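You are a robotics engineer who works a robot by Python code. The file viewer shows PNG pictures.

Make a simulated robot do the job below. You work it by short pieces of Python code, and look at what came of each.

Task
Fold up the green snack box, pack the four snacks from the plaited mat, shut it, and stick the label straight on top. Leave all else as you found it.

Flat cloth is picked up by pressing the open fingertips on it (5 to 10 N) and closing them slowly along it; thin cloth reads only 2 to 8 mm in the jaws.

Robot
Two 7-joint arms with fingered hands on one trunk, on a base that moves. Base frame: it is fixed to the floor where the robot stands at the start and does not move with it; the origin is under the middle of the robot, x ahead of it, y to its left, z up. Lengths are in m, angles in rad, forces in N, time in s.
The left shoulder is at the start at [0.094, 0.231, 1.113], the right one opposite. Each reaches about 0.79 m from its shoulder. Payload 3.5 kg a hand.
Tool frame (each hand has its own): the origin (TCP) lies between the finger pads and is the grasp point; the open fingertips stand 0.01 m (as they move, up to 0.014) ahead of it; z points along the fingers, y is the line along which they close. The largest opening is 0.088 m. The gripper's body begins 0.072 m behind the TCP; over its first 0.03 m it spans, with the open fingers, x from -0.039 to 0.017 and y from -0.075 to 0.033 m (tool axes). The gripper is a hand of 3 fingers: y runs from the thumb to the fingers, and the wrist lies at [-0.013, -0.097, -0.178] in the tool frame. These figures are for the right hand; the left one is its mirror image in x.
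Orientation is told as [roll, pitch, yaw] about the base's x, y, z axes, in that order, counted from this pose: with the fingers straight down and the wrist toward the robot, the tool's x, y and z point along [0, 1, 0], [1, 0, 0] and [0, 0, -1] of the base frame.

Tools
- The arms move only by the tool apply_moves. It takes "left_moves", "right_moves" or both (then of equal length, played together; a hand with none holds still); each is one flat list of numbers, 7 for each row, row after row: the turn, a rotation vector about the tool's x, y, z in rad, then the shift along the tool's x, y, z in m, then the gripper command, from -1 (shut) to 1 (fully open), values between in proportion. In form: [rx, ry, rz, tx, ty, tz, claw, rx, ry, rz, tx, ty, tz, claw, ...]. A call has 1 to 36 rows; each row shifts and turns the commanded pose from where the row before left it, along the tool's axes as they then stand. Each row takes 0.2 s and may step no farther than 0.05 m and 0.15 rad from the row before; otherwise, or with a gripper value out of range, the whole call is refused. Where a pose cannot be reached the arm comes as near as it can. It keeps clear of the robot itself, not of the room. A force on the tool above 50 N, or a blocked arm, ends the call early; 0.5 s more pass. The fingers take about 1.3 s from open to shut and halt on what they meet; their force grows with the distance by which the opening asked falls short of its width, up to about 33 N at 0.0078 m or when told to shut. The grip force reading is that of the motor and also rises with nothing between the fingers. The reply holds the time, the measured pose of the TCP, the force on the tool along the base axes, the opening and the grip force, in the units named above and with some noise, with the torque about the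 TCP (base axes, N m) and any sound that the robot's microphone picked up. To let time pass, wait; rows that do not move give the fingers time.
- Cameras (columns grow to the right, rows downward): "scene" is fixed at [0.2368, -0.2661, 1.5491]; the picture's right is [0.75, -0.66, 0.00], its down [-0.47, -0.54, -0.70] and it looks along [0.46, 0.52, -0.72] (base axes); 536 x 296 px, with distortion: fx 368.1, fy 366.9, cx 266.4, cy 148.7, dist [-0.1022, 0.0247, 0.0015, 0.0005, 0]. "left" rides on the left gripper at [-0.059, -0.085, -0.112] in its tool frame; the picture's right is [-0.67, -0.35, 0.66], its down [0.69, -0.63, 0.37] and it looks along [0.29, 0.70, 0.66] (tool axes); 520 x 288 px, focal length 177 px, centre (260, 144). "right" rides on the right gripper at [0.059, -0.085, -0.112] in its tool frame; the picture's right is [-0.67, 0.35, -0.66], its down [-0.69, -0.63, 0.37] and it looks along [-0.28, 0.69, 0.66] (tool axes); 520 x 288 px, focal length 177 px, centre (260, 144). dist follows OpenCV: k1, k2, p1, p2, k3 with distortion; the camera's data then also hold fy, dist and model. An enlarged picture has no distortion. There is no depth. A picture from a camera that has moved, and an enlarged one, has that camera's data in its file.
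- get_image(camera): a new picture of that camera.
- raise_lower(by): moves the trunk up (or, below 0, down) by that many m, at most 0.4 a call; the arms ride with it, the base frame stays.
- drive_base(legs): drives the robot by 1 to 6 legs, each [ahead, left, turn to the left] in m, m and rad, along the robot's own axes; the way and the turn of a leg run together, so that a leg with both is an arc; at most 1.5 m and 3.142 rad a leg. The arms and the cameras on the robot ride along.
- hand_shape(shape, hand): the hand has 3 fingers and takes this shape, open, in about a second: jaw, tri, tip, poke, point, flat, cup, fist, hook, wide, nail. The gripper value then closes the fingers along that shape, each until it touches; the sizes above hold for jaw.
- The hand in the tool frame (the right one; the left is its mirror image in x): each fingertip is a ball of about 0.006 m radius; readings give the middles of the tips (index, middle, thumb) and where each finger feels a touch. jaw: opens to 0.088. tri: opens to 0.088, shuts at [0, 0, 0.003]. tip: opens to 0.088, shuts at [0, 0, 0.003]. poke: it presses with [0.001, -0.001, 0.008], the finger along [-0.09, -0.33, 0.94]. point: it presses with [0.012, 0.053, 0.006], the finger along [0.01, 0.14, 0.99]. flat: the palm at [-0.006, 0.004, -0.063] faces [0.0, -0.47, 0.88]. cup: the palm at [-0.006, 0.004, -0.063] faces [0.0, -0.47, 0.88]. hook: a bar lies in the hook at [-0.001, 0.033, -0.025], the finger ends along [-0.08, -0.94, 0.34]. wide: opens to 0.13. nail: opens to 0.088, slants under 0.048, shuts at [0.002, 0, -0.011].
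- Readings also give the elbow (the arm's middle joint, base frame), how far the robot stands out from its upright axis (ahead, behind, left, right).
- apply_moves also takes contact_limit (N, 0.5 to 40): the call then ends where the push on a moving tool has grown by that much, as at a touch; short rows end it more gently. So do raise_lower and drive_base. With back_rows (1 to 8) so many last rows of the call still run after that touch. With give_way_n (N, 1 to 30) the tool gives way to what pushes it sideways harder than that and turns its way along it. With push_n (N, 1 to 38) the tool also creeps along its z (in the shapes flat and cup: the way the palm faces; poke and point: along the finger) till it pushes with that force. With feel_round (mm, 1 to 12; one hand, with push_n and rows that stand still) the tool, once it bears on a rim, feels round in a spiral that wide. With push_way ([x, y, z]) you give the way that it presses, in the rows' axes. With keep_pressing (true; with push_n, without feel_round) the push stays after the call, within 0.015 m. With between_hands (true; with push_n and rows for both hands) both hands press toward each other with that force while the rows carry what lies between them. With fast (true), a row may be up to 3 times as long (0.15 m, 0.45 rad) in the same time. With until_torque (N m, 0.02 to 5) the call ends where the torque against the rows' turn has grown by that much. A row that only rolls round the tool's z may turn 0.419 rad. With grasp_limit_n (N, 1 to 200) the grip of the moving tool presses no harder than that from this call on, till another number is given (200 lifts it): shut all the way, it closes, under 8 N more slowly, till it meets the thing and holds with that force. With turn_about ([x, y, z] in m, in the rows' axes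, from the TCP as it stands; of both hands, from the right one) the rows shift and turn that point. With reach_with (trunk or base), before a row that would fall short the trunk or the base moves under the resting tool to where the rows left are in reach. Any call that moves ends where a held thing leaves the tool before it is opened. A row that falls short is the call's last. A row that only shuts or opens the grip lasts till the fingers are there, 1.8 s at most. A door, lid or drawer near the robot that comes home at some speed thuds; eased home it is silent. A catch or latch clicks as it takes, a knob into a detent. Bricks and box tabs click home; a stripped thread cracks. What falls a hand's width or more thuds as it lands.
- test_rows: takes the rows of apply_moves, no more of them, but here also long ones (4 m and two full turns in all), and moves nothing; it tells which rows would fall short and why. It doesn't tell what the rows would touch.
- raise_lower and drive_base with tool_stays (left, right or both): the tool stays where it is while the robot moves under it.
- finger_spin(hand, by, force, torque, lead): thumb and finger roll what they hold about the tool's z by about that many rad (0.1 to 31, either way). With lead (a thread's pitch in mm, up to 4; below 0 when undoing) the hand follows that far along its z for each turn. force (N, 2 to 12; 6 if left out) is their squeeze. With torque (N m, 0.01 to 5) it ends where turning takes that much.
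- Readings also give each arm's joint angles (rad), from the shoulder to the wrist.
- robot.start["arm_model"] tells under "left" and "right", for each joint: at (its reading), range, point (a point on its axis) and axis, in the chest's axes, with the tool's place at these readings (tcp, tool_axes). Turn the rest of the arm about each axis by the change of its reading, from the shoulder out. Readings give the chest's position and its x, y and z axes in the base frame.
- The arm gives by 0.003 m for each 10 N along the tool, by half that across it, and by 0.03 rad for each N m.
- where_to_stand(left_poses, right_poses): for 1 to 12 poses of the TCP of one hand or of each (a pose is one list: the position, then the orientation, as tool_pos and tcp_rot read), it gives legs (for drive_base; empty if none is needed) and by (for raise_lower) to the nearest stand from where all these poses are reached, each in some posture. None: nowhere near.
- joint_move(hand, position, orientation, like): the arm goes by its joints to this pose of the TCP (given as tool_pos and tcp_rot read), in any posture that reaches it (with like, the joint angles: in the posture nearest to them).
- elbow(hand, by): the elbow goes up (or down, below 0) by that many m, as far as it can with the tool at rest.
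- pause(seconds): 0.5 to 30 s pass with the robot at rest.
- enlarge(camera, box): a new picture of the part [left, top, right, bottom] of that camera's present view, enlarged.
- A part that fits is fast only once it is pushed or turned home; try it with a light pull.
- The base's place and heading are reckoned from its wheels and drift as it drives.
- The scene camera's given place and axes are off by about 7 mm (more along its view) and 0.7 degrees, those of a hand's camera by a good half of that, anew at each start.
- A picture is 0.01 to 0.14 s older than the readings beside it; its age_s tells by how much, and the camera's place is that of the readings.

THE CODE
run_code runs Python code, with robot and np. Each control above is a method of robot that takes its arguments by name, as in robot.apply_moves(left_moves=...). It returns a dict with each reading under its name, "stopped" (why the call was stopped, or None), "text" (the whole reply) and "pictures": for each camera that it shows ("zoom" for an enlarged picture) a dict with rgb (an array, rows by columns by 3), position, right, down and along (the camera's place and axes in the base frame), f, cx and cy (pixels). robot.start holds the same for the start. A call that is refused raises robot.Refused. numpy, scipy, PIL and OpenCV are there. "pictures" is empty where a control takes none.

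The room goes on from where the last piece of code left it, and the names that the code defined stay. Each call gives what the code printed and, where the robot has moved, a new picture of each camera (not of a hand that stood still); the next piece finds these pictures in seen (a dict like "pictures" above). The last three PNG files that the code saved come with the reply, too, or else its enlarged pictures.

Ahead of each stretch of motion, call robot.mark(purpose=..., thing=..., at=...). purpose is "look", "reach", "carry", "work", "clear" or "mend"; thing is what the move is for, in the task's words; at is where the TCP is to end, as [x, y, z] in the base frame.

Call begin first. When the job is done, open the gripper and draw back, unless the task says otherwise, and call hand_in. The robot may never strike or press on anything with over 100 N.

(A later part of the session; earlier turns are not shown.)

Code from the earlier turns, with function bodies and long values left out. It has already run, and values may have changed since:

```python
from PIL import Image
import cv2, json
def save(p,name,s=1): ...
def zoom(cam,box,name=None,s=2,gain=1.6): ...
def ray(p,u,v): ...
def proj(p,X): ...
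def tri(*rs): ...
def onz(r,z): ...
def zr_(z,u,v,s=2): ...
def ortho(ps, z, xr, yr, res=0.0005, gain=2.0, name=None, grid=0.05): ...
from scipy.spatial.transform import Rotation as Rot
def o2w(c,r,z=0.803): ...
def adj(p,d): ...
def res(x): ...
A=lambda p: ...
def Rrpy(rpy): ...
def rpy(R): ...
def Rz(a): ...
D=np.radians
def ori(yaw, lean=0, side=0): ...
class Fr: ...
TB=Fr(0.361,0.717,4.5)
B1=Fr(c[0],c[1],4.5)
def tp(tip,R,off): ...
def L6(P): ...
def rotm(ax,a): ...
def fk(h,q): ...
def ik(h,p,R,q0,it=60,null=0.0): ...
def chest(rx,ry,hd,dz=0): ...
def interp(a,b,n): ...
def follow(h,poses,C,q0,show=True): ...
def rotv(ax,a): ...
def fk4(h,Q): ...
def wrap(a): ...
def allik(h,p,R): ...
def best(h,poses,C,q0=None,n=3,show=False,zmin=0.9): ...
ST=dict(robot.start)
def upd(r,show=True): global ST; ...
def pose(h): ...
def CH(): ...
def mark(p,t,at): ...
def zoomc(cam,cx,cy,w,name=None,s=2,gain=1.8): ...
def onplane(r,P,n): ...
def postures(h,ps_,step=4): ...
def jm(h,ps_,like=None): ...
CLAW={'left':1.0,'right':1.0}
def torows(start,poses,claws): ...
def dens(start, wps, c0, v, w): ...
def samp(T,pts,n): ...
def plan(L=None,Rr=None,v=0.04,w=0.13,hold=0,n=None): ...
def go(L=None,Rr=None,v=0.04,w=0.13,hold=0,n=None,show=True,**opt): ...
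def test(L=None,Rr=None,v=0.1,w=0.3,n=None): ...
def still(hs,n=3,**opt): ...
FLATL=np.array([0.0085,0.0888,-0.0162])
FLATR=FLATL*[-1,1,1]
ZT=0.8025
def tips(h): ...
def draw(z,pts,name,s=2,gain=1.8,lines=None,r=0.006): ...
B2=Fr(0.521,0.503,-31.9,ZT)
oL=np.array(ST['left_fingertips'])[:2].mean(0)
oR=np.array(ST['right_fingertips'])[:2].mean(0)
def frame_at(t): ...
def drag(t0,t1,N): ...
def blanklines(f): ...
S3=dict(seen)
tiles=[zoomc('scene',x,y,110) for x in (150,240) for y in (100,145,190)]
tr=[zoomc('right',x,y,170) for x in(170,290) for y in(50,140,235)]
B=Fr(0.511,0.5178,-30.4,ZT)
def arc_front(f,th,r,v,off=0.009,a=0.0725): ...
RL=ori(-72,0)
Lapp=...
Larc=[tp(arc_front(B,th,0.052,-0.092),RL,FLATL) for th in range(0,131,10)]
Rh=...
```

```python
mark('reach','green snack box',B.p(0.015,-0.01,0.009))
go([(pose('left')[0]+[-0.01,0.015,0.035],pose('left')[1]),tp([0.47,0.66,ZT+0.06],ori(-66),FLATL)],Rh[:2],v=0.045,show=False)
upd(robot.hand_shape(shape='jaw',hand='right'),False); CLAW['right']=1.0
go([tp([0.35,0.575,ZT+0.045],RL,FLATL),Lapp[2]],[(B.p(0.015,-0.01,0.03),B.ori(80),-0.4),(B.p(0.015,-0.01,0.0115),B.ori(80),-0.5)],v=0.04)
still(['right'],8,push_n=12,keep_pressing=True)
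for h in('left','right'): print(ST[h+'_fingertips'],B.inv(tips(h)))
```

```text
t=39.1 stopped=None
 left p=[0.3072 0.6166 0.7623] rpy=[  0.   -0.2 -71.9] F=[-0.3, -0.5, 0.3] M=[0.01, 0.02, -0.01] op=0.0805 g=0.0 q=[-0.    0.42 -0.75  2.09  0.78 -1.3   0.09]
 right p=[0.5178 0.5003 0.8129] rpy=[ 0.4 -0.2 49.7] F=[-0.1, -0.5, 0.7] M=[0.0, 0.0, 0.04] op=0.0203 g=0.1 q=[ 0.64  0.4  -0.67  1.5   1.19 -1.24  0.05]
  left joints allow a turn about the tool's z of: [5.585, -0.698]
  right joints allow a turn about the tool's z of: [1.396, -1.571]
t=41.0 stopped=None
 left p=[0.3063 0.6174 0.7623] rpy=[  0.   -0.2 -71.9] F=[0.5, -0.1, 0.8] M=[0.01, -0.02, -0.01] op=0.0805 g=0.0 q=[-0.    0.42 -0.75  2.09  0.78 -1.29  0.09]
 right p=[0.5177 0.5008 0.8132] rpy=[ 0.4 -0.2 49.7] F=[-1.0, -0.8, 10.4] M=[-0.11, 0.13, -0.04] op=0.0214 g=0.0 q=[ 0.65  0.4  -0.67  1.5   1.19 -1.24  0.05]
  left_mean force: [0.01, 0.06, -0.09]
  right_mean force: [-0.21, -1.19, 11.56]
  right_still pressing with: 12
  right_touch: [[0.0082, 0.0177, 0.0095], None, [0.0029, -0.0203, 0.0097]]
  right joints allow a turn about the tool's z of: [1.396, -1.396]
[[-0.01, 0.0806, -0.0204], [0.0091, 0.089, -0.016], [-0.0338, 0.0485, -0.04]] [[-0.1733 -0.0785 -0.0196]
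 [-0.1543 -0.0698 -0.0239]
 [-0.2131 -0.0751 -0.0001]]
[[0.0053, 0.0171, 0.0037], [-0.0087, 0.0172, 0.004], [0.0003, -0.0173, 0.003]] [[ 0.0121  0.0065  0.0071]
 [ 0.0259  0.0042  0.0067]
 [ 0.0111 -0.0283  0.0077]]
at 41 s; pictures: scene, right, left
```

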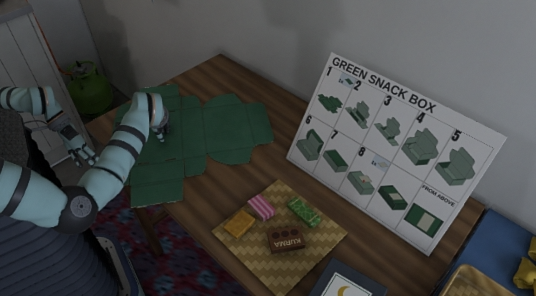

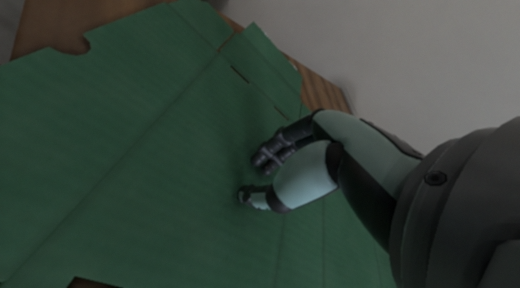

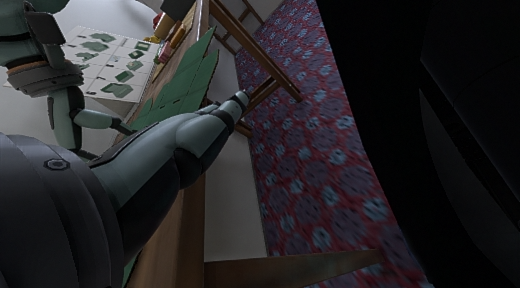

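```python
mark('work','front wall of the box',arc_front(B,70,0.052,-0.092))
go([Lapp[3]]+Larc[:8],v=0.012,hold=4)
print(B.inv(tips('left')))
zoomc('scene',125,160,110,'a.png',gain=2.2)
```

```text
t=44.3 stopped=None
 left p=[0.3439 0.5691 0.8314] rpy=[ -0.1   0.6 -72.4] F=[-2.8, 1.7, -3.9] M=[0.24, 0.11, -0.13] op=0.0805 g=0.0 q=[ 0.2   0.26 -0.71  2.11  0.93 -1.66  0.3 ]
 right p=[0.5183 0.4999 0.8141] rpy=[ 0.3  0.  50. ] F=[1.9, -2.1, 12.3] M=[-0.16, 0.19, 0.04] op=0.0225 g=0.0 q=[ 0.65  0.4  -0.67  1.5   1.19 -1.25  0.05]
  left_mean force: [-2.48, 1.96, -3.75]
  left_touch: [None, [0.0118, 0.0922, -0.0201], None]
  right_mean force: [1.42, -1.77, 12.21]
  right_still pressing with: 12
  right_touch: [None, None, [0.002, -0.0209, 0.0105]]
  left joints allow a turn about the tool's z of: [4.712, -0.873]
[[-0.1167 -0.1018  0.0485]
 [-0.0977 -0.0931  0.044 ]
 [-0.1563 -0.0981  0.0684]]
at 44 s; pictures: scene, left, a.png
```

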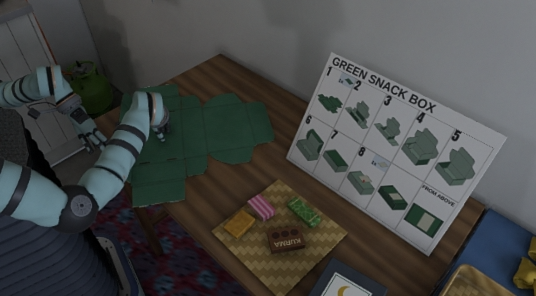

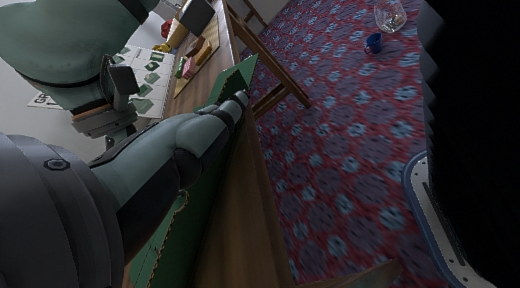

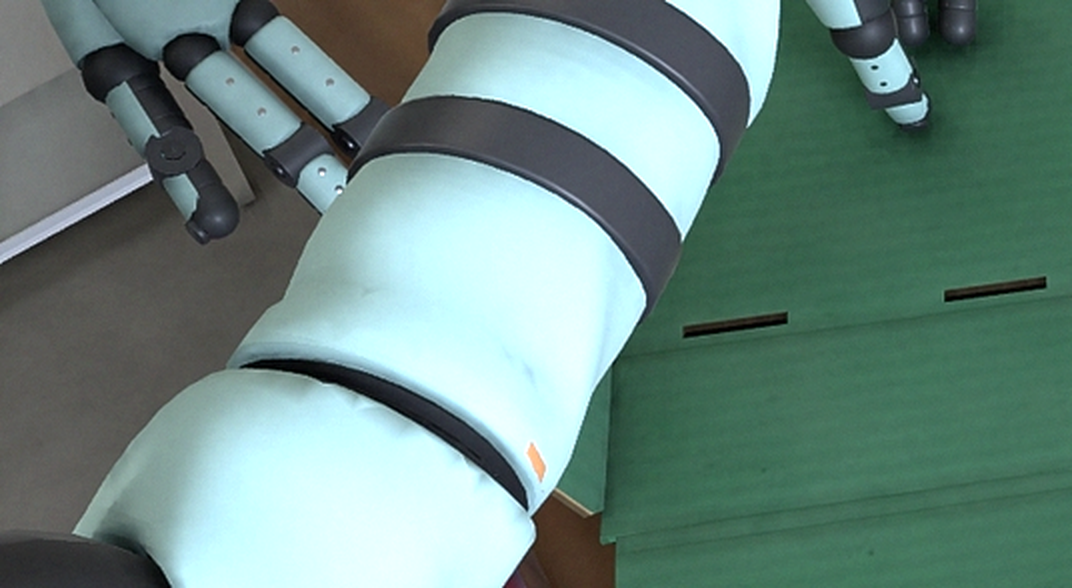

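```python
S4=dict(seen)
tiles=[zoomc('scene',x,y,110) for x in (150,240) for y in (100,145,190)]
ortho([A(S4['scene'])]+[A(t) for t in tiles],ZT-0.004,(0.28,0.88),(0.2,0.8),res=0.0006,name='a.png')
def wall_front(f,th,h=0.063,a=0.0725,b=0.1087):
    t=D(th); d=np.array([-np.cos(t),0,np.sin(t)])
    return f.p(np.array([[-a,-b,0],[-a,-b,0]+h*d,[-a,b,0]+h*d,[-a,b,0]]))
draw(zoomc('left',200,150,400),[],'b.png',lines=[wall_front(B,70)],gain=2.5)
print(onz(ray(S4['left'],372,45),0.03),onz(ray(S4['left'],390,20),0.05))
```

```text
[-0.0023 -0.3422  0.03  ] [-0.1335 -0.405   0.05  ]
at 44 s; pictures: a.png, b.png
```

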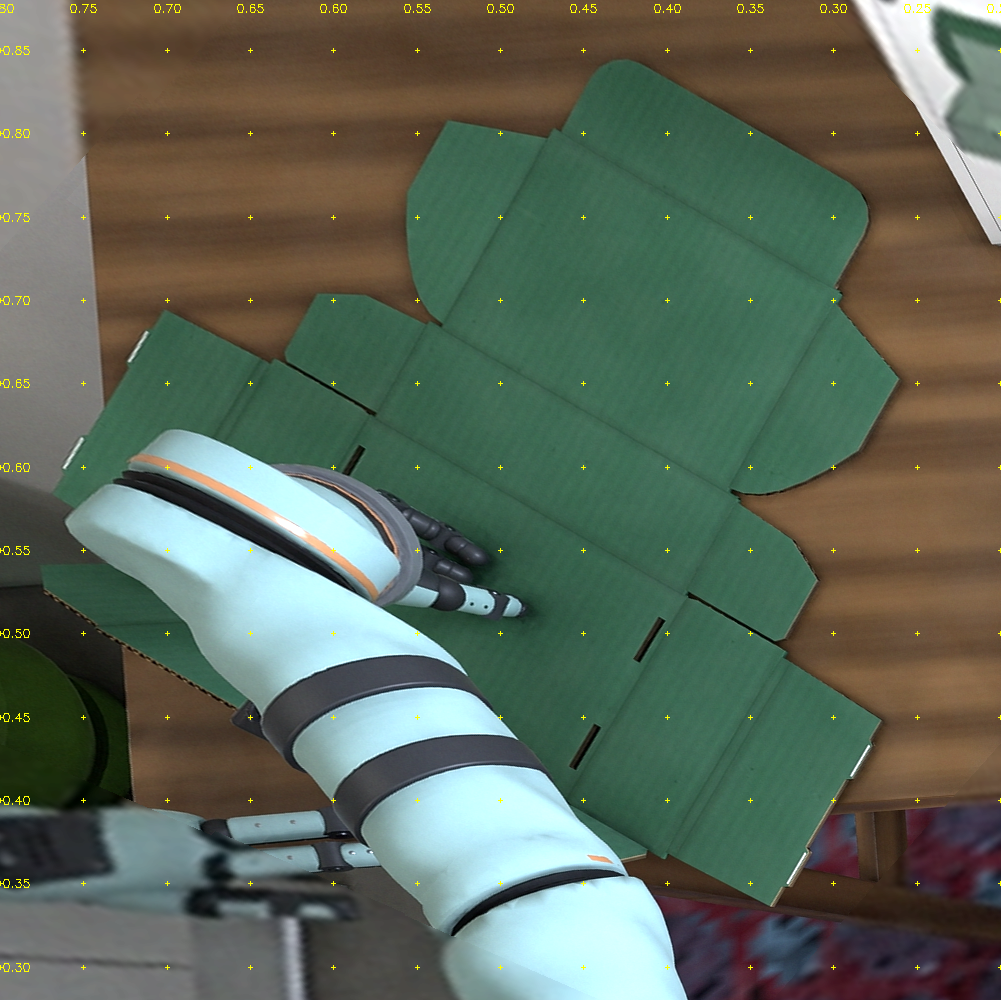

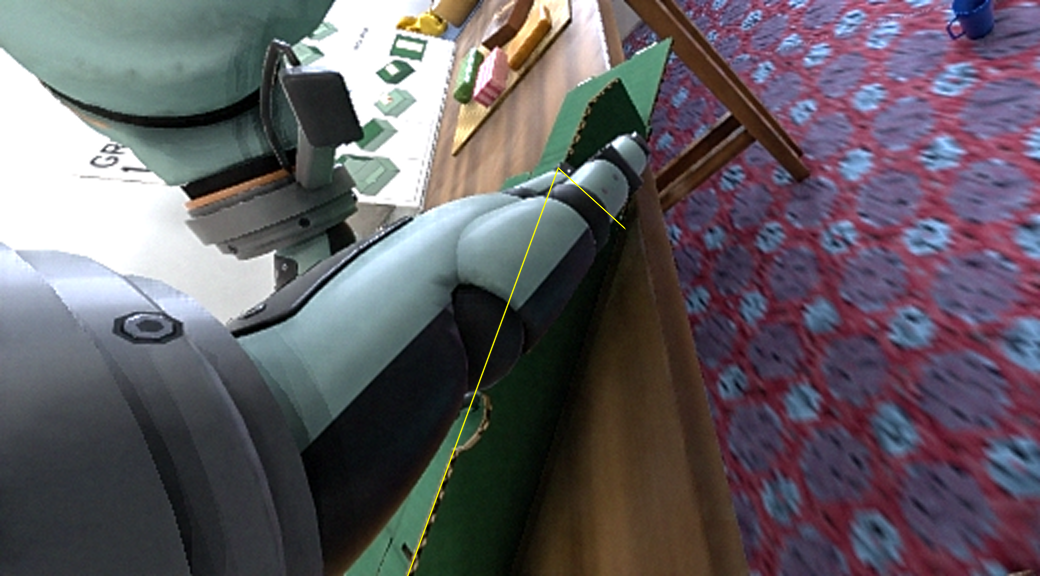

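```python
B=Fr(0.5125,0.5185,-29.7,ZT)
still(['right'],3,push_n=16,keep_pressing=True)
W=[tp(arc_front(B,th,0.05,v_),RL,FLATL) for th,v_ in((75,-0.075),(85,-0.055),(95,-0.045),(105,-0.04),(114,-0.04),(122,-0.04))]
mark('work','front wall of the box',W[-1][0])
go(W,v=0.012,hold=4)
print(B.inv(tips('left')), np.array(ST['left_mean force'])@B.R)
draw(zoomc('left',200,150,400),[],'a.png',lines=[wall_front(B,122)],gain=2.5)
W=[tp(arc_front(B,th,0.05,-0.04),RL,FLATL) for th in(105,90,75,60)]
go(W,v=0.02,hold=3)
draw(zoomc('left',200,150,400),[],'b.png',lines=[wall_front(B,t) for t in(70,80,90,100)],gain=2.5)
```

```text
t=45.3 stopped=None
 left p=[0.3435 0.5692 0.8315] rpy=[ -0.1   0.6 -72.5] F=[-2.2, 2.0, -2.6] M=[0.25, 0.07, -0.15] op=0.0805 g=0.0 q=[ 0.2   0.26 -0.71  2.11  0.93 -1.66  0.3 ]
 right p=[0.519  0.4992 0.8131] rpy=[ 0.3  0.  50. ] F=[2.4, -3.4, 15.8] M=[-0.23, 0.2, 0.09] op=0.0226 g=0.1 q=[ 0.65  0.4  -0.67  1.49  1.19 -1.24  0.05]
  left_mean force: [-2.68, 2.19, -3.58]
  left_touch: [None, [0.013, 0.0974, -0.0179], None]
  right_mean force: [1.98, -2.71, 13.27]
  right_still pressing with: 16
  right_touch: [None, None, [0.0028, -0.0209, 0.0094]]
  right joints allow a turn about the tool's z of: [1.396, -1.396]
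t=48.1 stopped=None
 left p=[0.4096 0.5922 0.8372] rpy=[  0.1  -1.  -71.9] F=[-1.0, 1.5, 1.9] M=[-0.21, -0.13, -0.1] op=0.0805 g=0.0 q=[ 0.31  0.34 -0.59  2.    1.08 -1.57  0.19]
 right p=[0.5191 0.4993 0.8131] rpy=[ 0.2 -0.1 50. ] F=[4.4, -3.9, 15.7] M=[-0.13, 0.11, 0.11] op=0.0219 g=0.1 q=[ 0.65  0.4  -0.67  1.49  1.19 -1.24  0.04]
  left_mean force: [-1.96, 0.33, 1.45]
  left_touch: [None, [0.0141, 0.0978, -0.018], None]
  right_mean force: [3.19, -3.37, 15.77]
  right_still pressing with: 16
  right_touch: [[0.0079, 0.0178, 0.0098], None, [0.0023, -0.0208, 0.0097]]
  left joints allow a turn about the tool's z of: [2.618, -1.047]
[[-0.0732 -0.0483  0.0564]
 [-0.0517 -0.0407  0.0545]
 [-0.1132 -0.0442  0.0755]] [-1.866  -0.6845  1.45  ]
t=49.8 stopped=None
 left p=[0.3658 0.6172 0.8254] rpy=[ -0.1   0.5 -71.7] F=[-0.6, 0.1, -0.9] M=[0.02, 0.01, -0.02] op=0.0805 g=0.1 q=[ 0.17  0.38 -0.61  2.13  1.03 -1.58  0.21]
 right p=[0.5193 0.4989 0.8132] rpy=[ 0.4 -0.2 49.8] F=[2.3, -3.7, 18.6] M=[-0.24, 0.25, 0.05] op=0.0215 g=0.1 q=[ 0.65  0.4  -0.67  1.49  1.19 -1.24  0.05]
  left_mean force: [0.0, -0.07, 0.04]
  left_touch: [None, [0.0133, 0.092, -0.0207], None]
  right_mean force: [2.4, -3.22, 17.03]
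  right_still pressing with: 16
  right_touch: [None, None, [0.0043, -0.0197, 0.0098]]
  left joints allow a turn about the tool's z of: [4.712, -1.047]
at 50 s; pictures: scene, left, a.png, b.png
```

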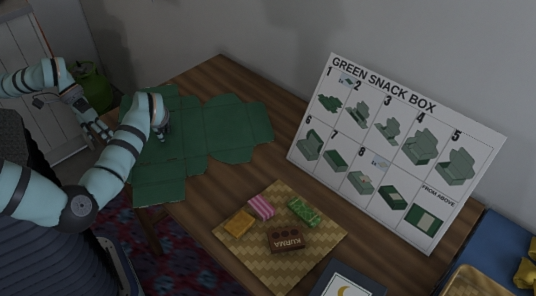

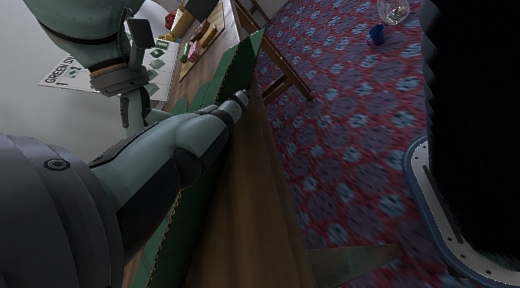

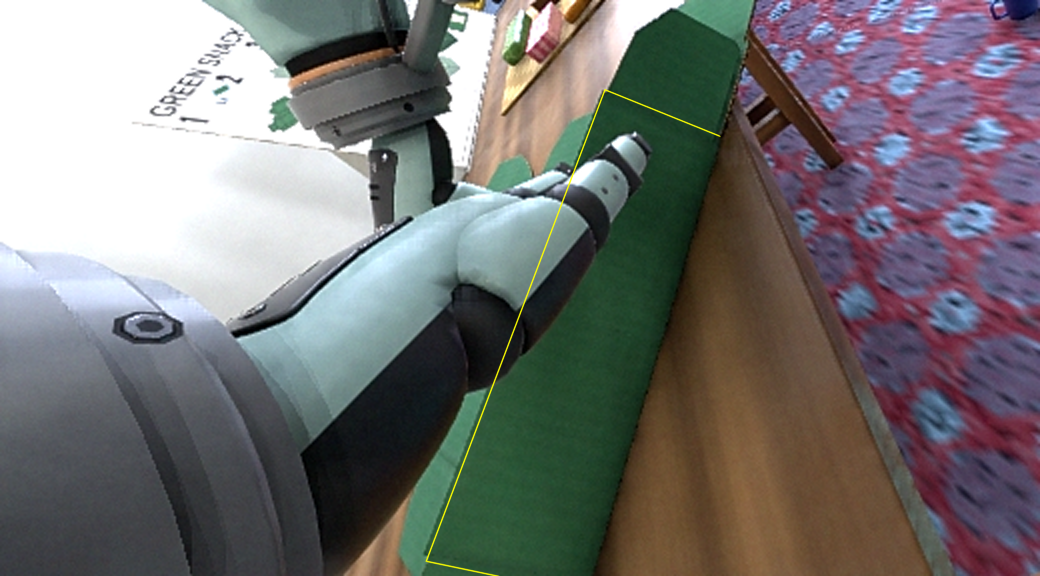

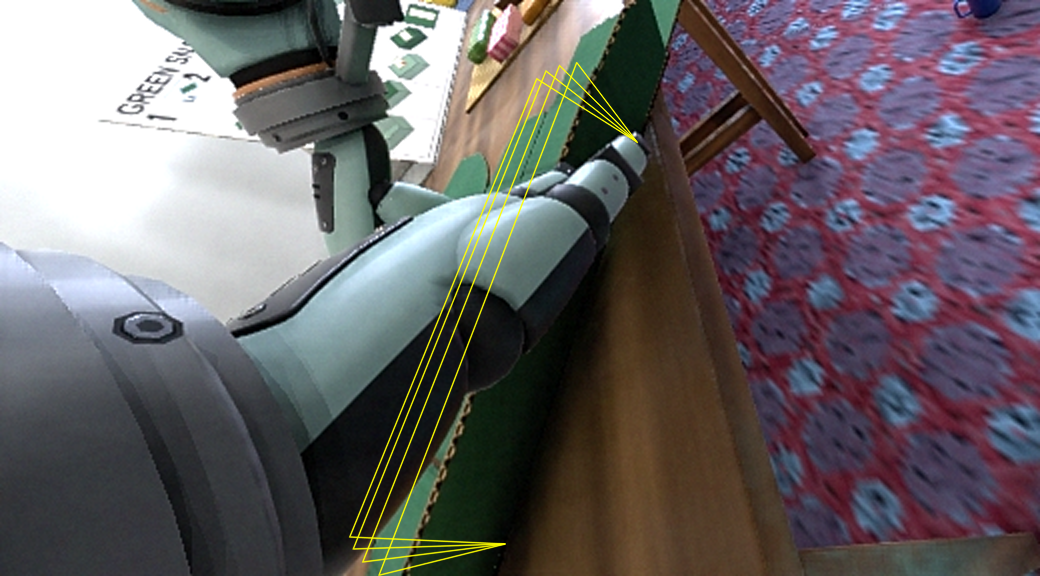

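```python
W=[tp(arc_front(B,th,0.048,-0.04),RL,FLATL) for th in(75,90,105,120)]
mark('work','front wall of the box',tp(arc_front(B,165,0.048,-0.04),RL,FLATL)[0])
go(W,v=0.02,show=False)
W=[tp(arc_front(B,th,0.048,-0.04),RL,FLATL) for th in(130,140,150,160,168)]
go(W,v=0.008,hold=4,contact_limit=7)
print(B.inv(tips('left')), np.array(ST['left_mean force'])@B.R)
draw(zoomc('left',200,150,400),[],'a.png',lines=[wall_front(B,t) for t in(150,160,170)],gain=2.5)
```

```text
t=52.8 stopped=stopped in row 5 (left hand): the force on the tool changed by as much as was asked; the commanded pose now lies on the row's line, as far along as the tool got
 left p=[0.4243 0.582  0.8215] rpy=[  0.4  -1.1 -72.2] F=[-3.4, 2.8, 1.8] M=[-0.29, -0.17, -0.16] op=0.0805 g=0.0 q=[ 0.34  0.3  -0.58  1.89  1.06 -1.5   0.11]
 right p=[0.5187 0.4997 0.813 ] rpy=[ 0.2  0.  49.9] F=[0.6, -3.5, 16.3] M=[-0.21, 0.16, 0.04] op=0.023 g=0.1 q=[ 0.65  0.4  -0.67  1.48  1.19 -1.24  0.04]
  left_touch: [None, [0.0117, 0.0959, -0.0183], None]
  right_still pressing with: 16
  right_touch: [[0.0079, 0.0178, 0.0099], [-0.007, 0.0155, 0.0099], [0.0031, -0.0213, 0.0098]]
  left joints allow a turn about the tool's z of: [2.618, -1.047]
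  stopped in row 5 (left hand): the force on the tool changed by as much as was asked; the commanded pose now lies on the row's line, as far along as the tool got
[[-0.0558 -0.0502  0.0409]
 [-0.0355 -0.0433  0.04  ]
 [-0.0959 -0.0459  0.0597]] [ 0.0347 -0.0608  0.04  ]
at 53 s; pictures: scene, left, a.png
```

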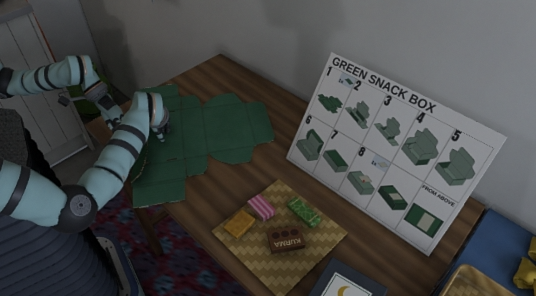

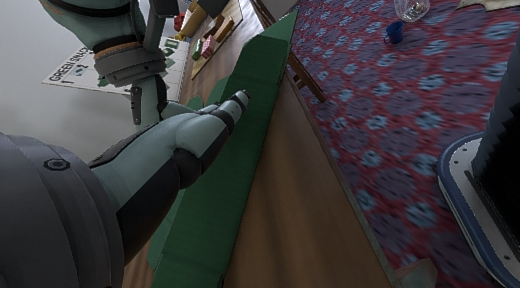

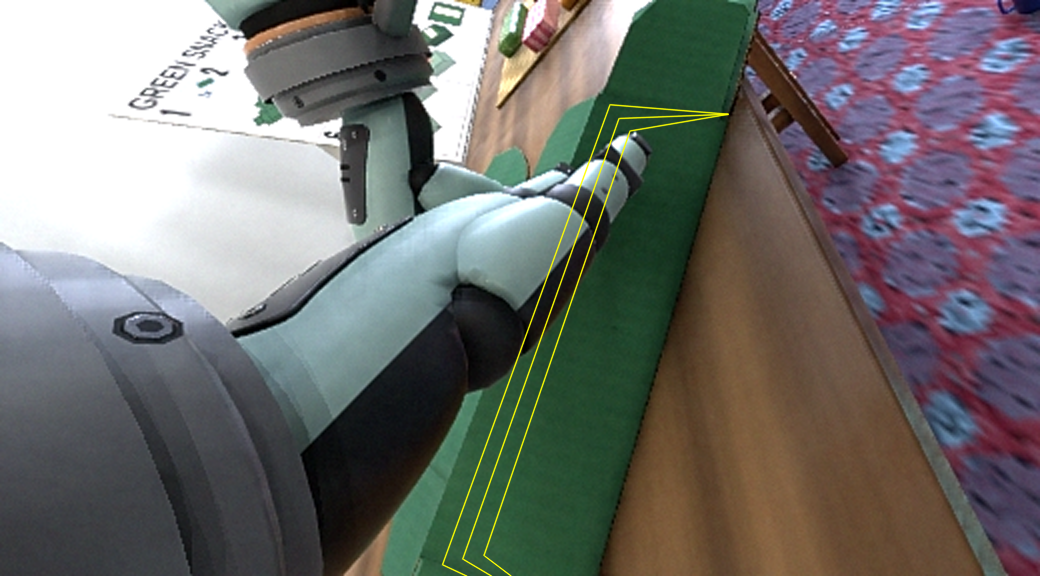

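```python
for i in range(2):
    r=upd(robot.pause(seconds=1.0),False); print(np.array(r.get('left_mean force',r['left_contact_force']))@B.R, r['left_moment'],B.inv(tips('left'))[1])
draw(zoomc('left',280,150,400),[],'a.png',lines=[wall_front(B,t) for t in(130,140)],gain=2.5)
zoomc('right',150,150,300,'b.png',gain=2.5)
draw(A(zoomc('scene',150,160,120)),[],'c.png',lines=[wall_front(B,t) for t in(130,140)],gain=2.5)
```

```text
[-4.2208  0.1137  4.4   ] [-0.46, -0.27, -0.23] [-0.0347 -0.0432  0.0423]
[-2.819  -1.1935  5.72  ] [-0.55, -0.3, -0.25] [-0.035  -0.0433  0.0397]
at 55 s; pictures: scene, a.png, b.png, c.png
```

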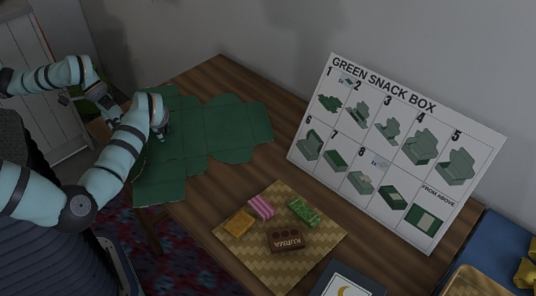

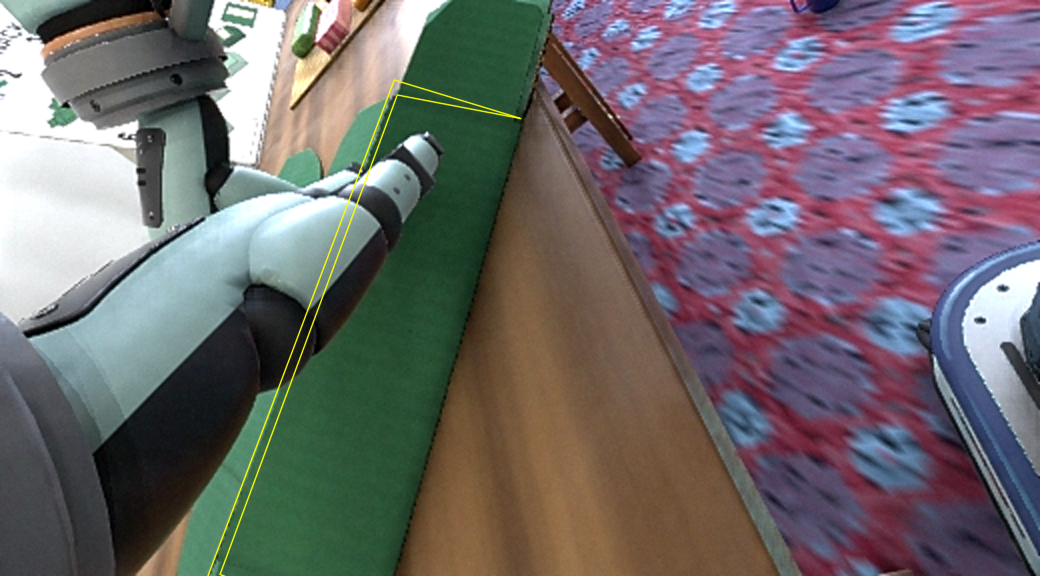

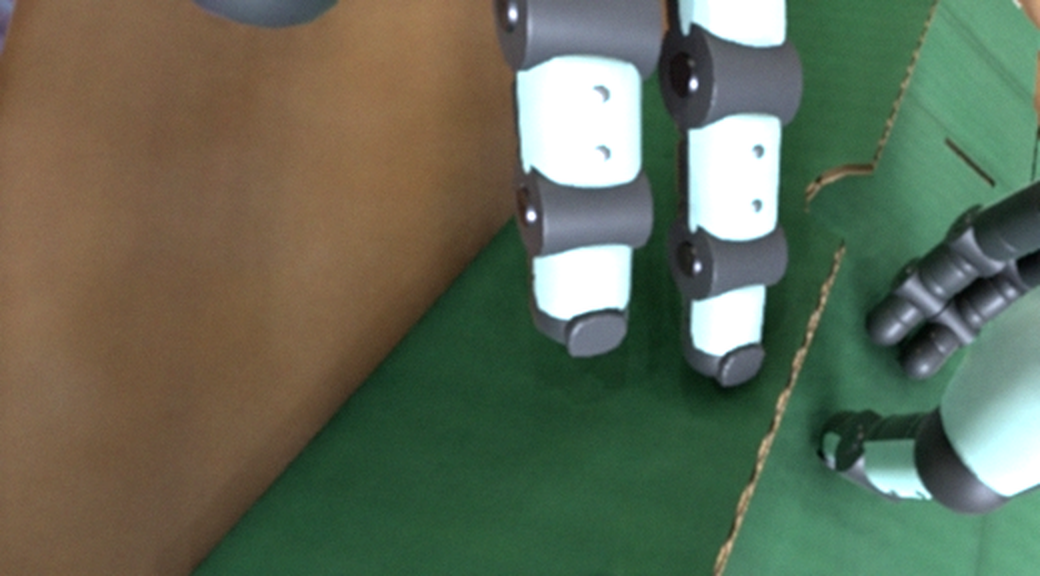

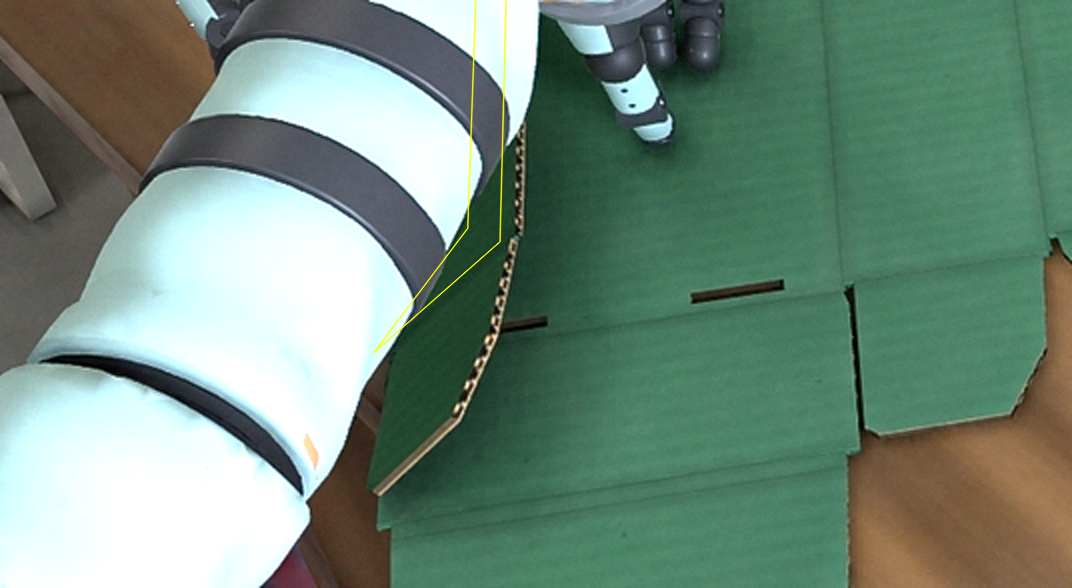

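```python
W=[tp(arc_front(B,th,0.05,-0.04),RL,FLATL) for th in(125,105,85,65)]+[tp(B.p(-0.135,-0.02,0.05),RL,FLATL)]
mark('clear','front wall of the box',W[-1][0])
go(W,v=0.025,hold=1)
draw(zoomc('left',280,150,400),[],'a.png',lines=[wall_front(B,t) for t in(50,60,70,80,90)],gain=2.5)
draw(zoomc('right',200,150,400),[],'b.png',lines=[wall_front(B,t) for t in(50,60,70,80,90)],gain=2.5)
```

```text
t=56.4 stopped=None
 left p=[0.3499 0.6514 0.8376] rpy=[ -0.3   1.2 -71.2] F=[-0.5, -0.3, -0.5] M=[0.04, 0.0, 0.0] op=0.0805 g=0.0 q=[ 0.1   0.48 -0.56  2.24  1.09 -1.62  0.23]
 right p=[0.5189 0.4996 0.8132] rpy=[ 0.3  0.  49.9] F=[0.3, -2.5, 17.4] M=[-0.2, 0.23, 0.04] op=0.0215 g=0.1 q=[ 0.65  0.4  -0.67  1.48  1.19 -1.24  0.05]
  right_still pressing with: 16
  right_touch: [[0.0081, 0.018, 0.0088], [-0.007, 0.0158, 0.0101], [0.0035, -0.021, 0.0101]]
  left joints allow a turn about the tool's z of: [4.712, -1.047]
at 56 s; pictures: scene, left, a.png, b.png
```

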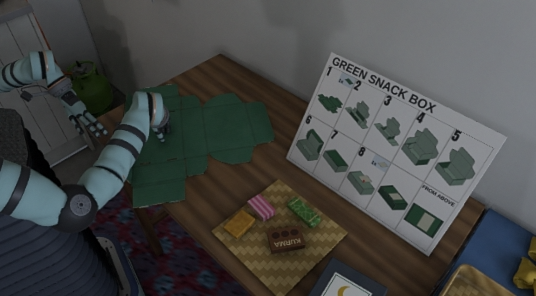

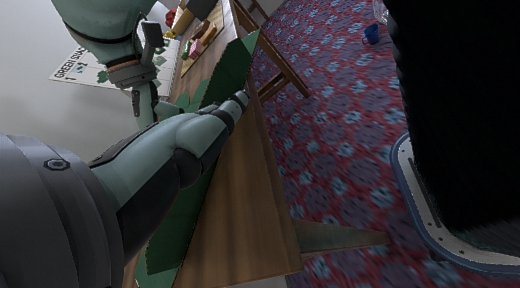

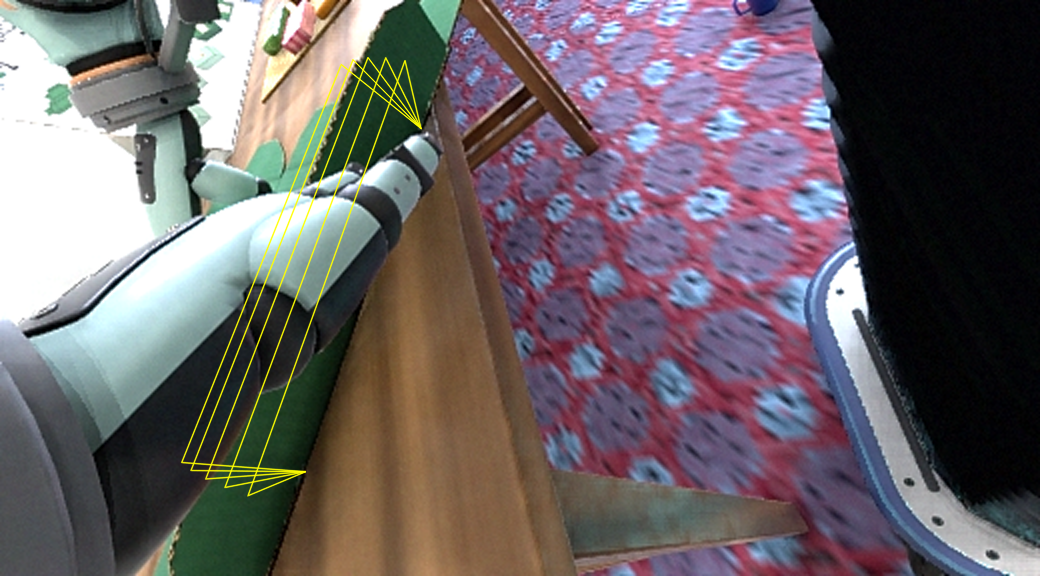

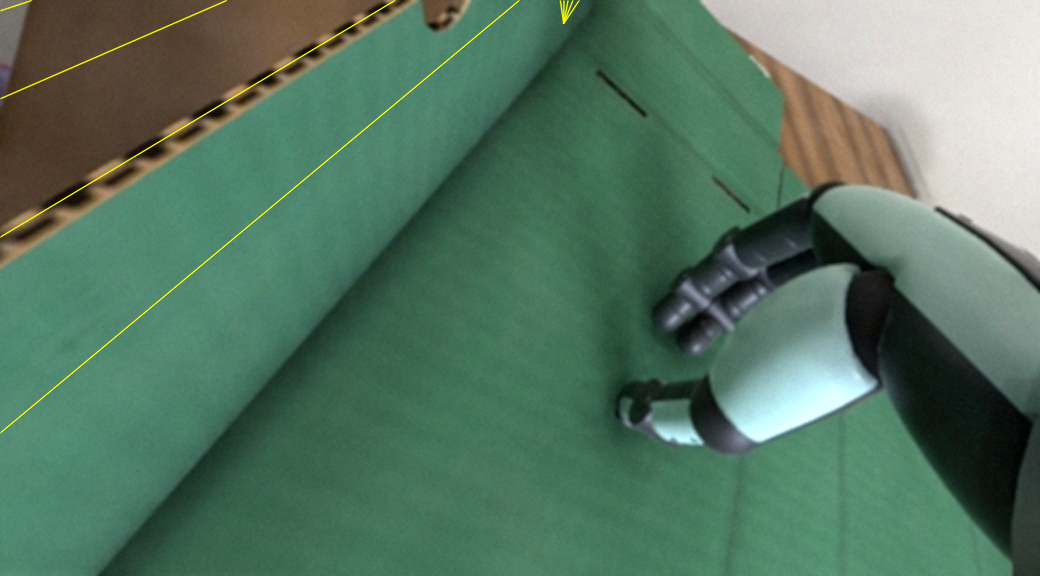

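```python
FD=np.array([0,0.73,0.683]); FD/=np.linalg.norm(FD); PN=np.array([0,-FD[2],FD[1]])
def Rhand(d,palm):
    d=np.array(d,float); d/=np.linalg.norm(d); m=np.array(palm,float); m-=d*(m@d); m/=np.linalg.norm(m)
    return np.stack([d,m,np.cross(d,m)],1)@np.stack([FD,PN,np.cross(FD,PN)],0)
c=TB.p(0.052,-0.10,0); B1=Fr(c[0],c[1],1.5,ZT); print(c)
def dn_back(th): t=D(th); return np.array([np.cos(t),0,np.sin(t)]),np.array([-np.sin(t),0,np.cos(t)])
def lidpose(f,th,r,v,sgn,lead=8,inpl=0,off=0.009,roll=None):
    d,n=dn_back(th); tip=f.p(np.array([0.0725,v,0])+r*d-off*n)
    fd=np.cos(D(lead))*(np.cos(D(inpl))*np.array([0,-1,0])+np.sin(D(inpl))*d)+np.sin(D(lead))*n
    m=dn_back(th if roll is None else roll)[1]*sgn
    return tp(tip,Rhand(f.R@fd,f.R@m),FLATL)
def sup(f,ip=20): return [lidpose(f,0,0.12,0.17,1,0,ip,0.02),lidpose(f,0,0.12,0.125,1,0,ip),lidpose(f,30,0.11,0.085,1,0,ip),lidpose(f,70,0.08,0.07,1,0,5),lidpose(f,105,0.055,0.06,1,0,0),lidpose(f,138,0.053,0.06,1,0,0)]
def pro(f,ip=15): return [lidpose(f,0,0.13,0.17,-1,5,ip,0.02),lidpose(f,0,0.13,0.125,-1,5,ip),lidpose(f,30,0.12,0.085,-1,12,ip),lidpose(f,70,0.09,0.08,-1,15,0),lidpose(f,105,0.06,0.08,-1,15,-10),lidpose(f,138,0.055,0.08,-1,15,-10)]
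def chest(rx,ry,hd,dz=0):
    pit=0.2097-dz*1.17 if dz<0.11 else 0.08
    return np.array([rx,ry,0])+Rz(D(hd))@np.array([0.0351-max(0,min(dz,0.11))*0.35,0,1.0958+dz]), Rz(D(hd))@Rot.from_euler('y',pit).as_matrix()
def hs(f,u,v,w,yaw,slope,h):   # handshake pose, thumb up
    d=Rz(D(yaw))@np.array([np.cos(D(slope)),0,-np.sin(D(slope))]); m=Rz(D(yaw+(-90 if h=='left' else 90)))@np.array([1.,0,0])
    return tp(f.p(u,v,w),Rhand(f.R@d,f.R@m),FLATL if h=='left' else FLATR)
Rhold=[tp(B1.p(0.02,0.0,0.006),B1.ori(90,15),FLATR),tp(B1.p(-0.025,0.0,0.006),B1.ori(90,15),FLATR)]
for dz in(0,0.11):
  for st in [(0.044,0.614,-8.5),(0.1,0.614,-8.5),(0.08,0.7,-20),(0.08,0.8,-30),(0.12,0.85,-35)]:
    C=chest(*st,dz)
    print(dz,st,[round(float(best(h,P,C,n=2)[0]),1) for h,P in(('left',sup(B1)),('left',pro(B1)),('right',Rhold))])
```

```text
[0.4207 0.6214 0.8025]
0 (0.044, 0.614, -8.5) [1.0, 0.8, 0.0]
0 (0.1, 0.614, -8.5) [1.0, 0.8, 0.1]
0 (0.08, 0.7, -20) [0.7, 1.1, 0.0]
0 (0.08, 0.8, -30) [0.8, 2.0, 0.0]
0 (0.12, 0.85, -35) [1.5, 999.0, 0.0]
0.11 (0.044, 0.614, -8.5) [999.0, 999.0, 0.0]
0.11 (0.1, 0.614, -8.5) [1.2, 999.0, 0.0]
0.11 (0.08, 0.7, -20) [0.8, 0.9, 0.0]
0.11 (0.08, 0.8, -30) [0.7, 0.8, 0.1]
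0.11 (0.12, 0.85, -35) [0.7, 0.8, 0.1]
at 56 s; pictures: none, as the robot has not moved
```

```python
def orthoB(ps,f,ur,vr,res=0.0004,name=None,w=0.0,gain=2.2,grid=0.02):
    us=np.arange(ur[1],ur[0],-res); vs=np.arange(vr[1],vr[0],-res); V,U=np.meshgrid(vs,us)
    P=f.p(np.stack([U.ravel(),V.ravel(),np.full(U.size,w)],-1)); out=np.zeros(U.shape+(3,),np.uint8)
    for p in ps:
        uv=proj(p,P).astype(np.float32); H,W=p['rgb'].shape[:2]
        ok=((uv[:,0]>1)&(uv[:,0]<W-2)&(uv[:,1]>1)&(uv[:,1]<H-2)&((P-p['position'])@p['along']>0)).reshape(U.shape)
        im=cv2.remap(p['rgb'],uv[:,0].reshape(U.shape),uv[:,1].reshape(U.shape),cv2.INTER_CUBIC); out[ok]=im[ok]
    out=np.clip(out*float(gain),0,255).astype(np.uint8)
    for gx in np.arange(np.ceil(ur[0]/grid)*grid,ur[1],grid):
        r=int(round((ur[1]-gx)/res)); cv2.putText(out,'%d'%round(gx*1000),(2,r+4),0,0.4,(255,255,0),1)
        for gy in np.arange(np.ceil(vr[0]/grid)*grid,vr[1],grid):
            cv2.drawMarker(out,(int(round((vr[1]-gy)/res)),r),(255,255,0),0,3,1)
    for gy in np.arange(np.ceil(vr[0]/grid)*grid,vr[1],grid):
        cv2.putText(out,'%d'%round(gy*1000),(int(round((vr[1]-gy)/res))-12,12),0,0.4,(255,255,0),1)
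    if name: Image.fromarray(out).save(name)
    return out
tiles=[A(zoomc('scene',x,y,90)) for x in (160,240) for y in (105,145,190)]
Bs=Fr(0.5145,0.5185,-29.7,ZT-0.004)
orthoB([A(seen['scene'])]+tiles,Bs,(-0.1,0.35),(-0.27,0.2),res=0.0004,name='a.png');
```

```text
at 56 s; pictures: a.png
```

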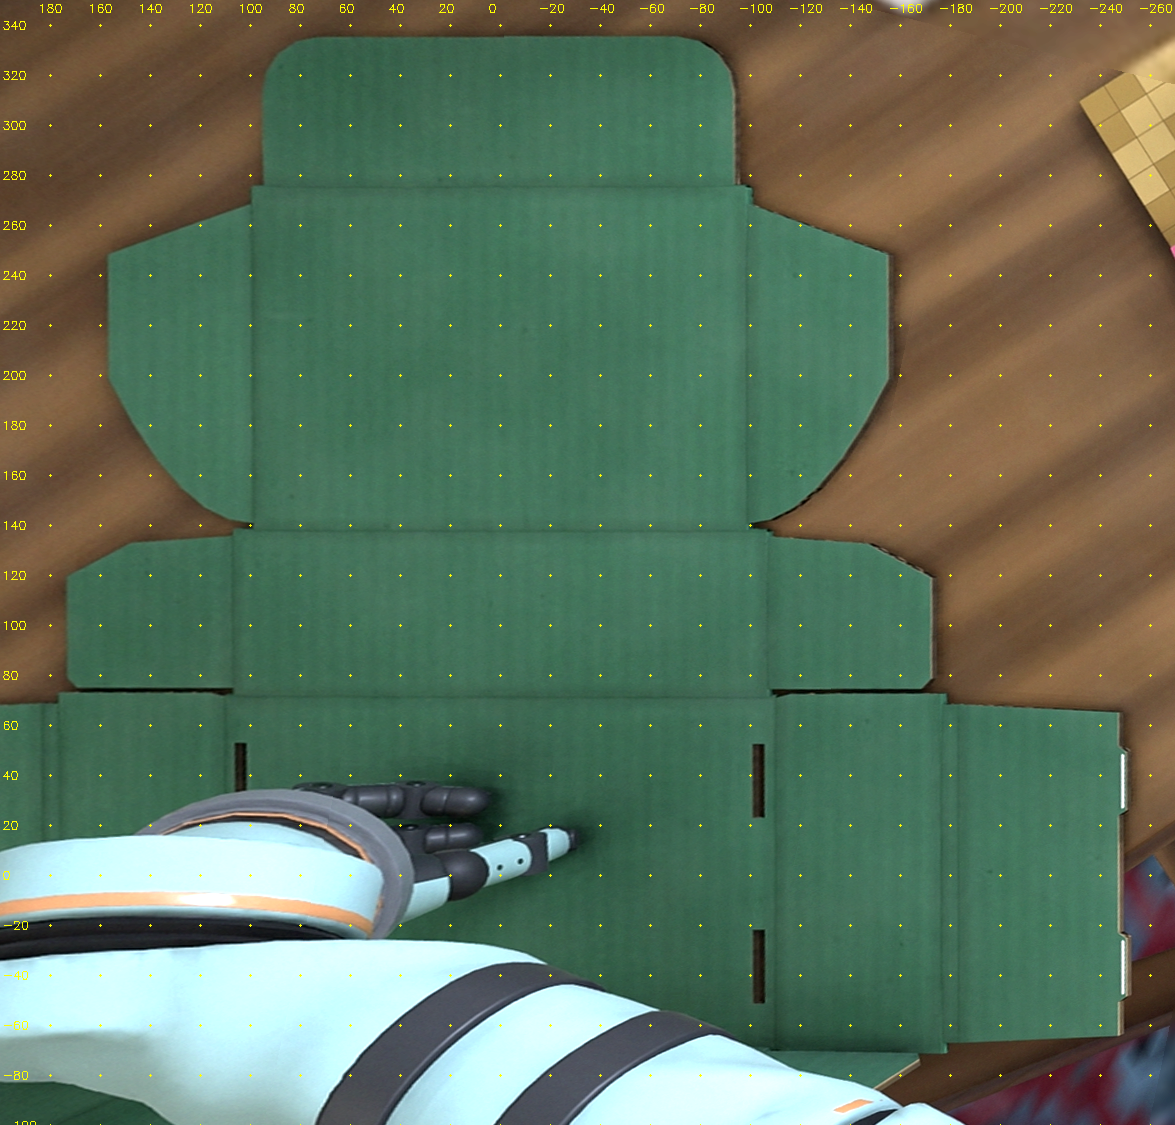

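```python
from matplotlib.path import Path as MPath
```

```text
Traceback (most recent call last):
  File "code36", line 2, in <module>
    from matplotlib.path import Path as MPath
ModuleNotFoundError: No module named 'matplotlib'
at 56 s; pictures: none, as the robot has not moved
```

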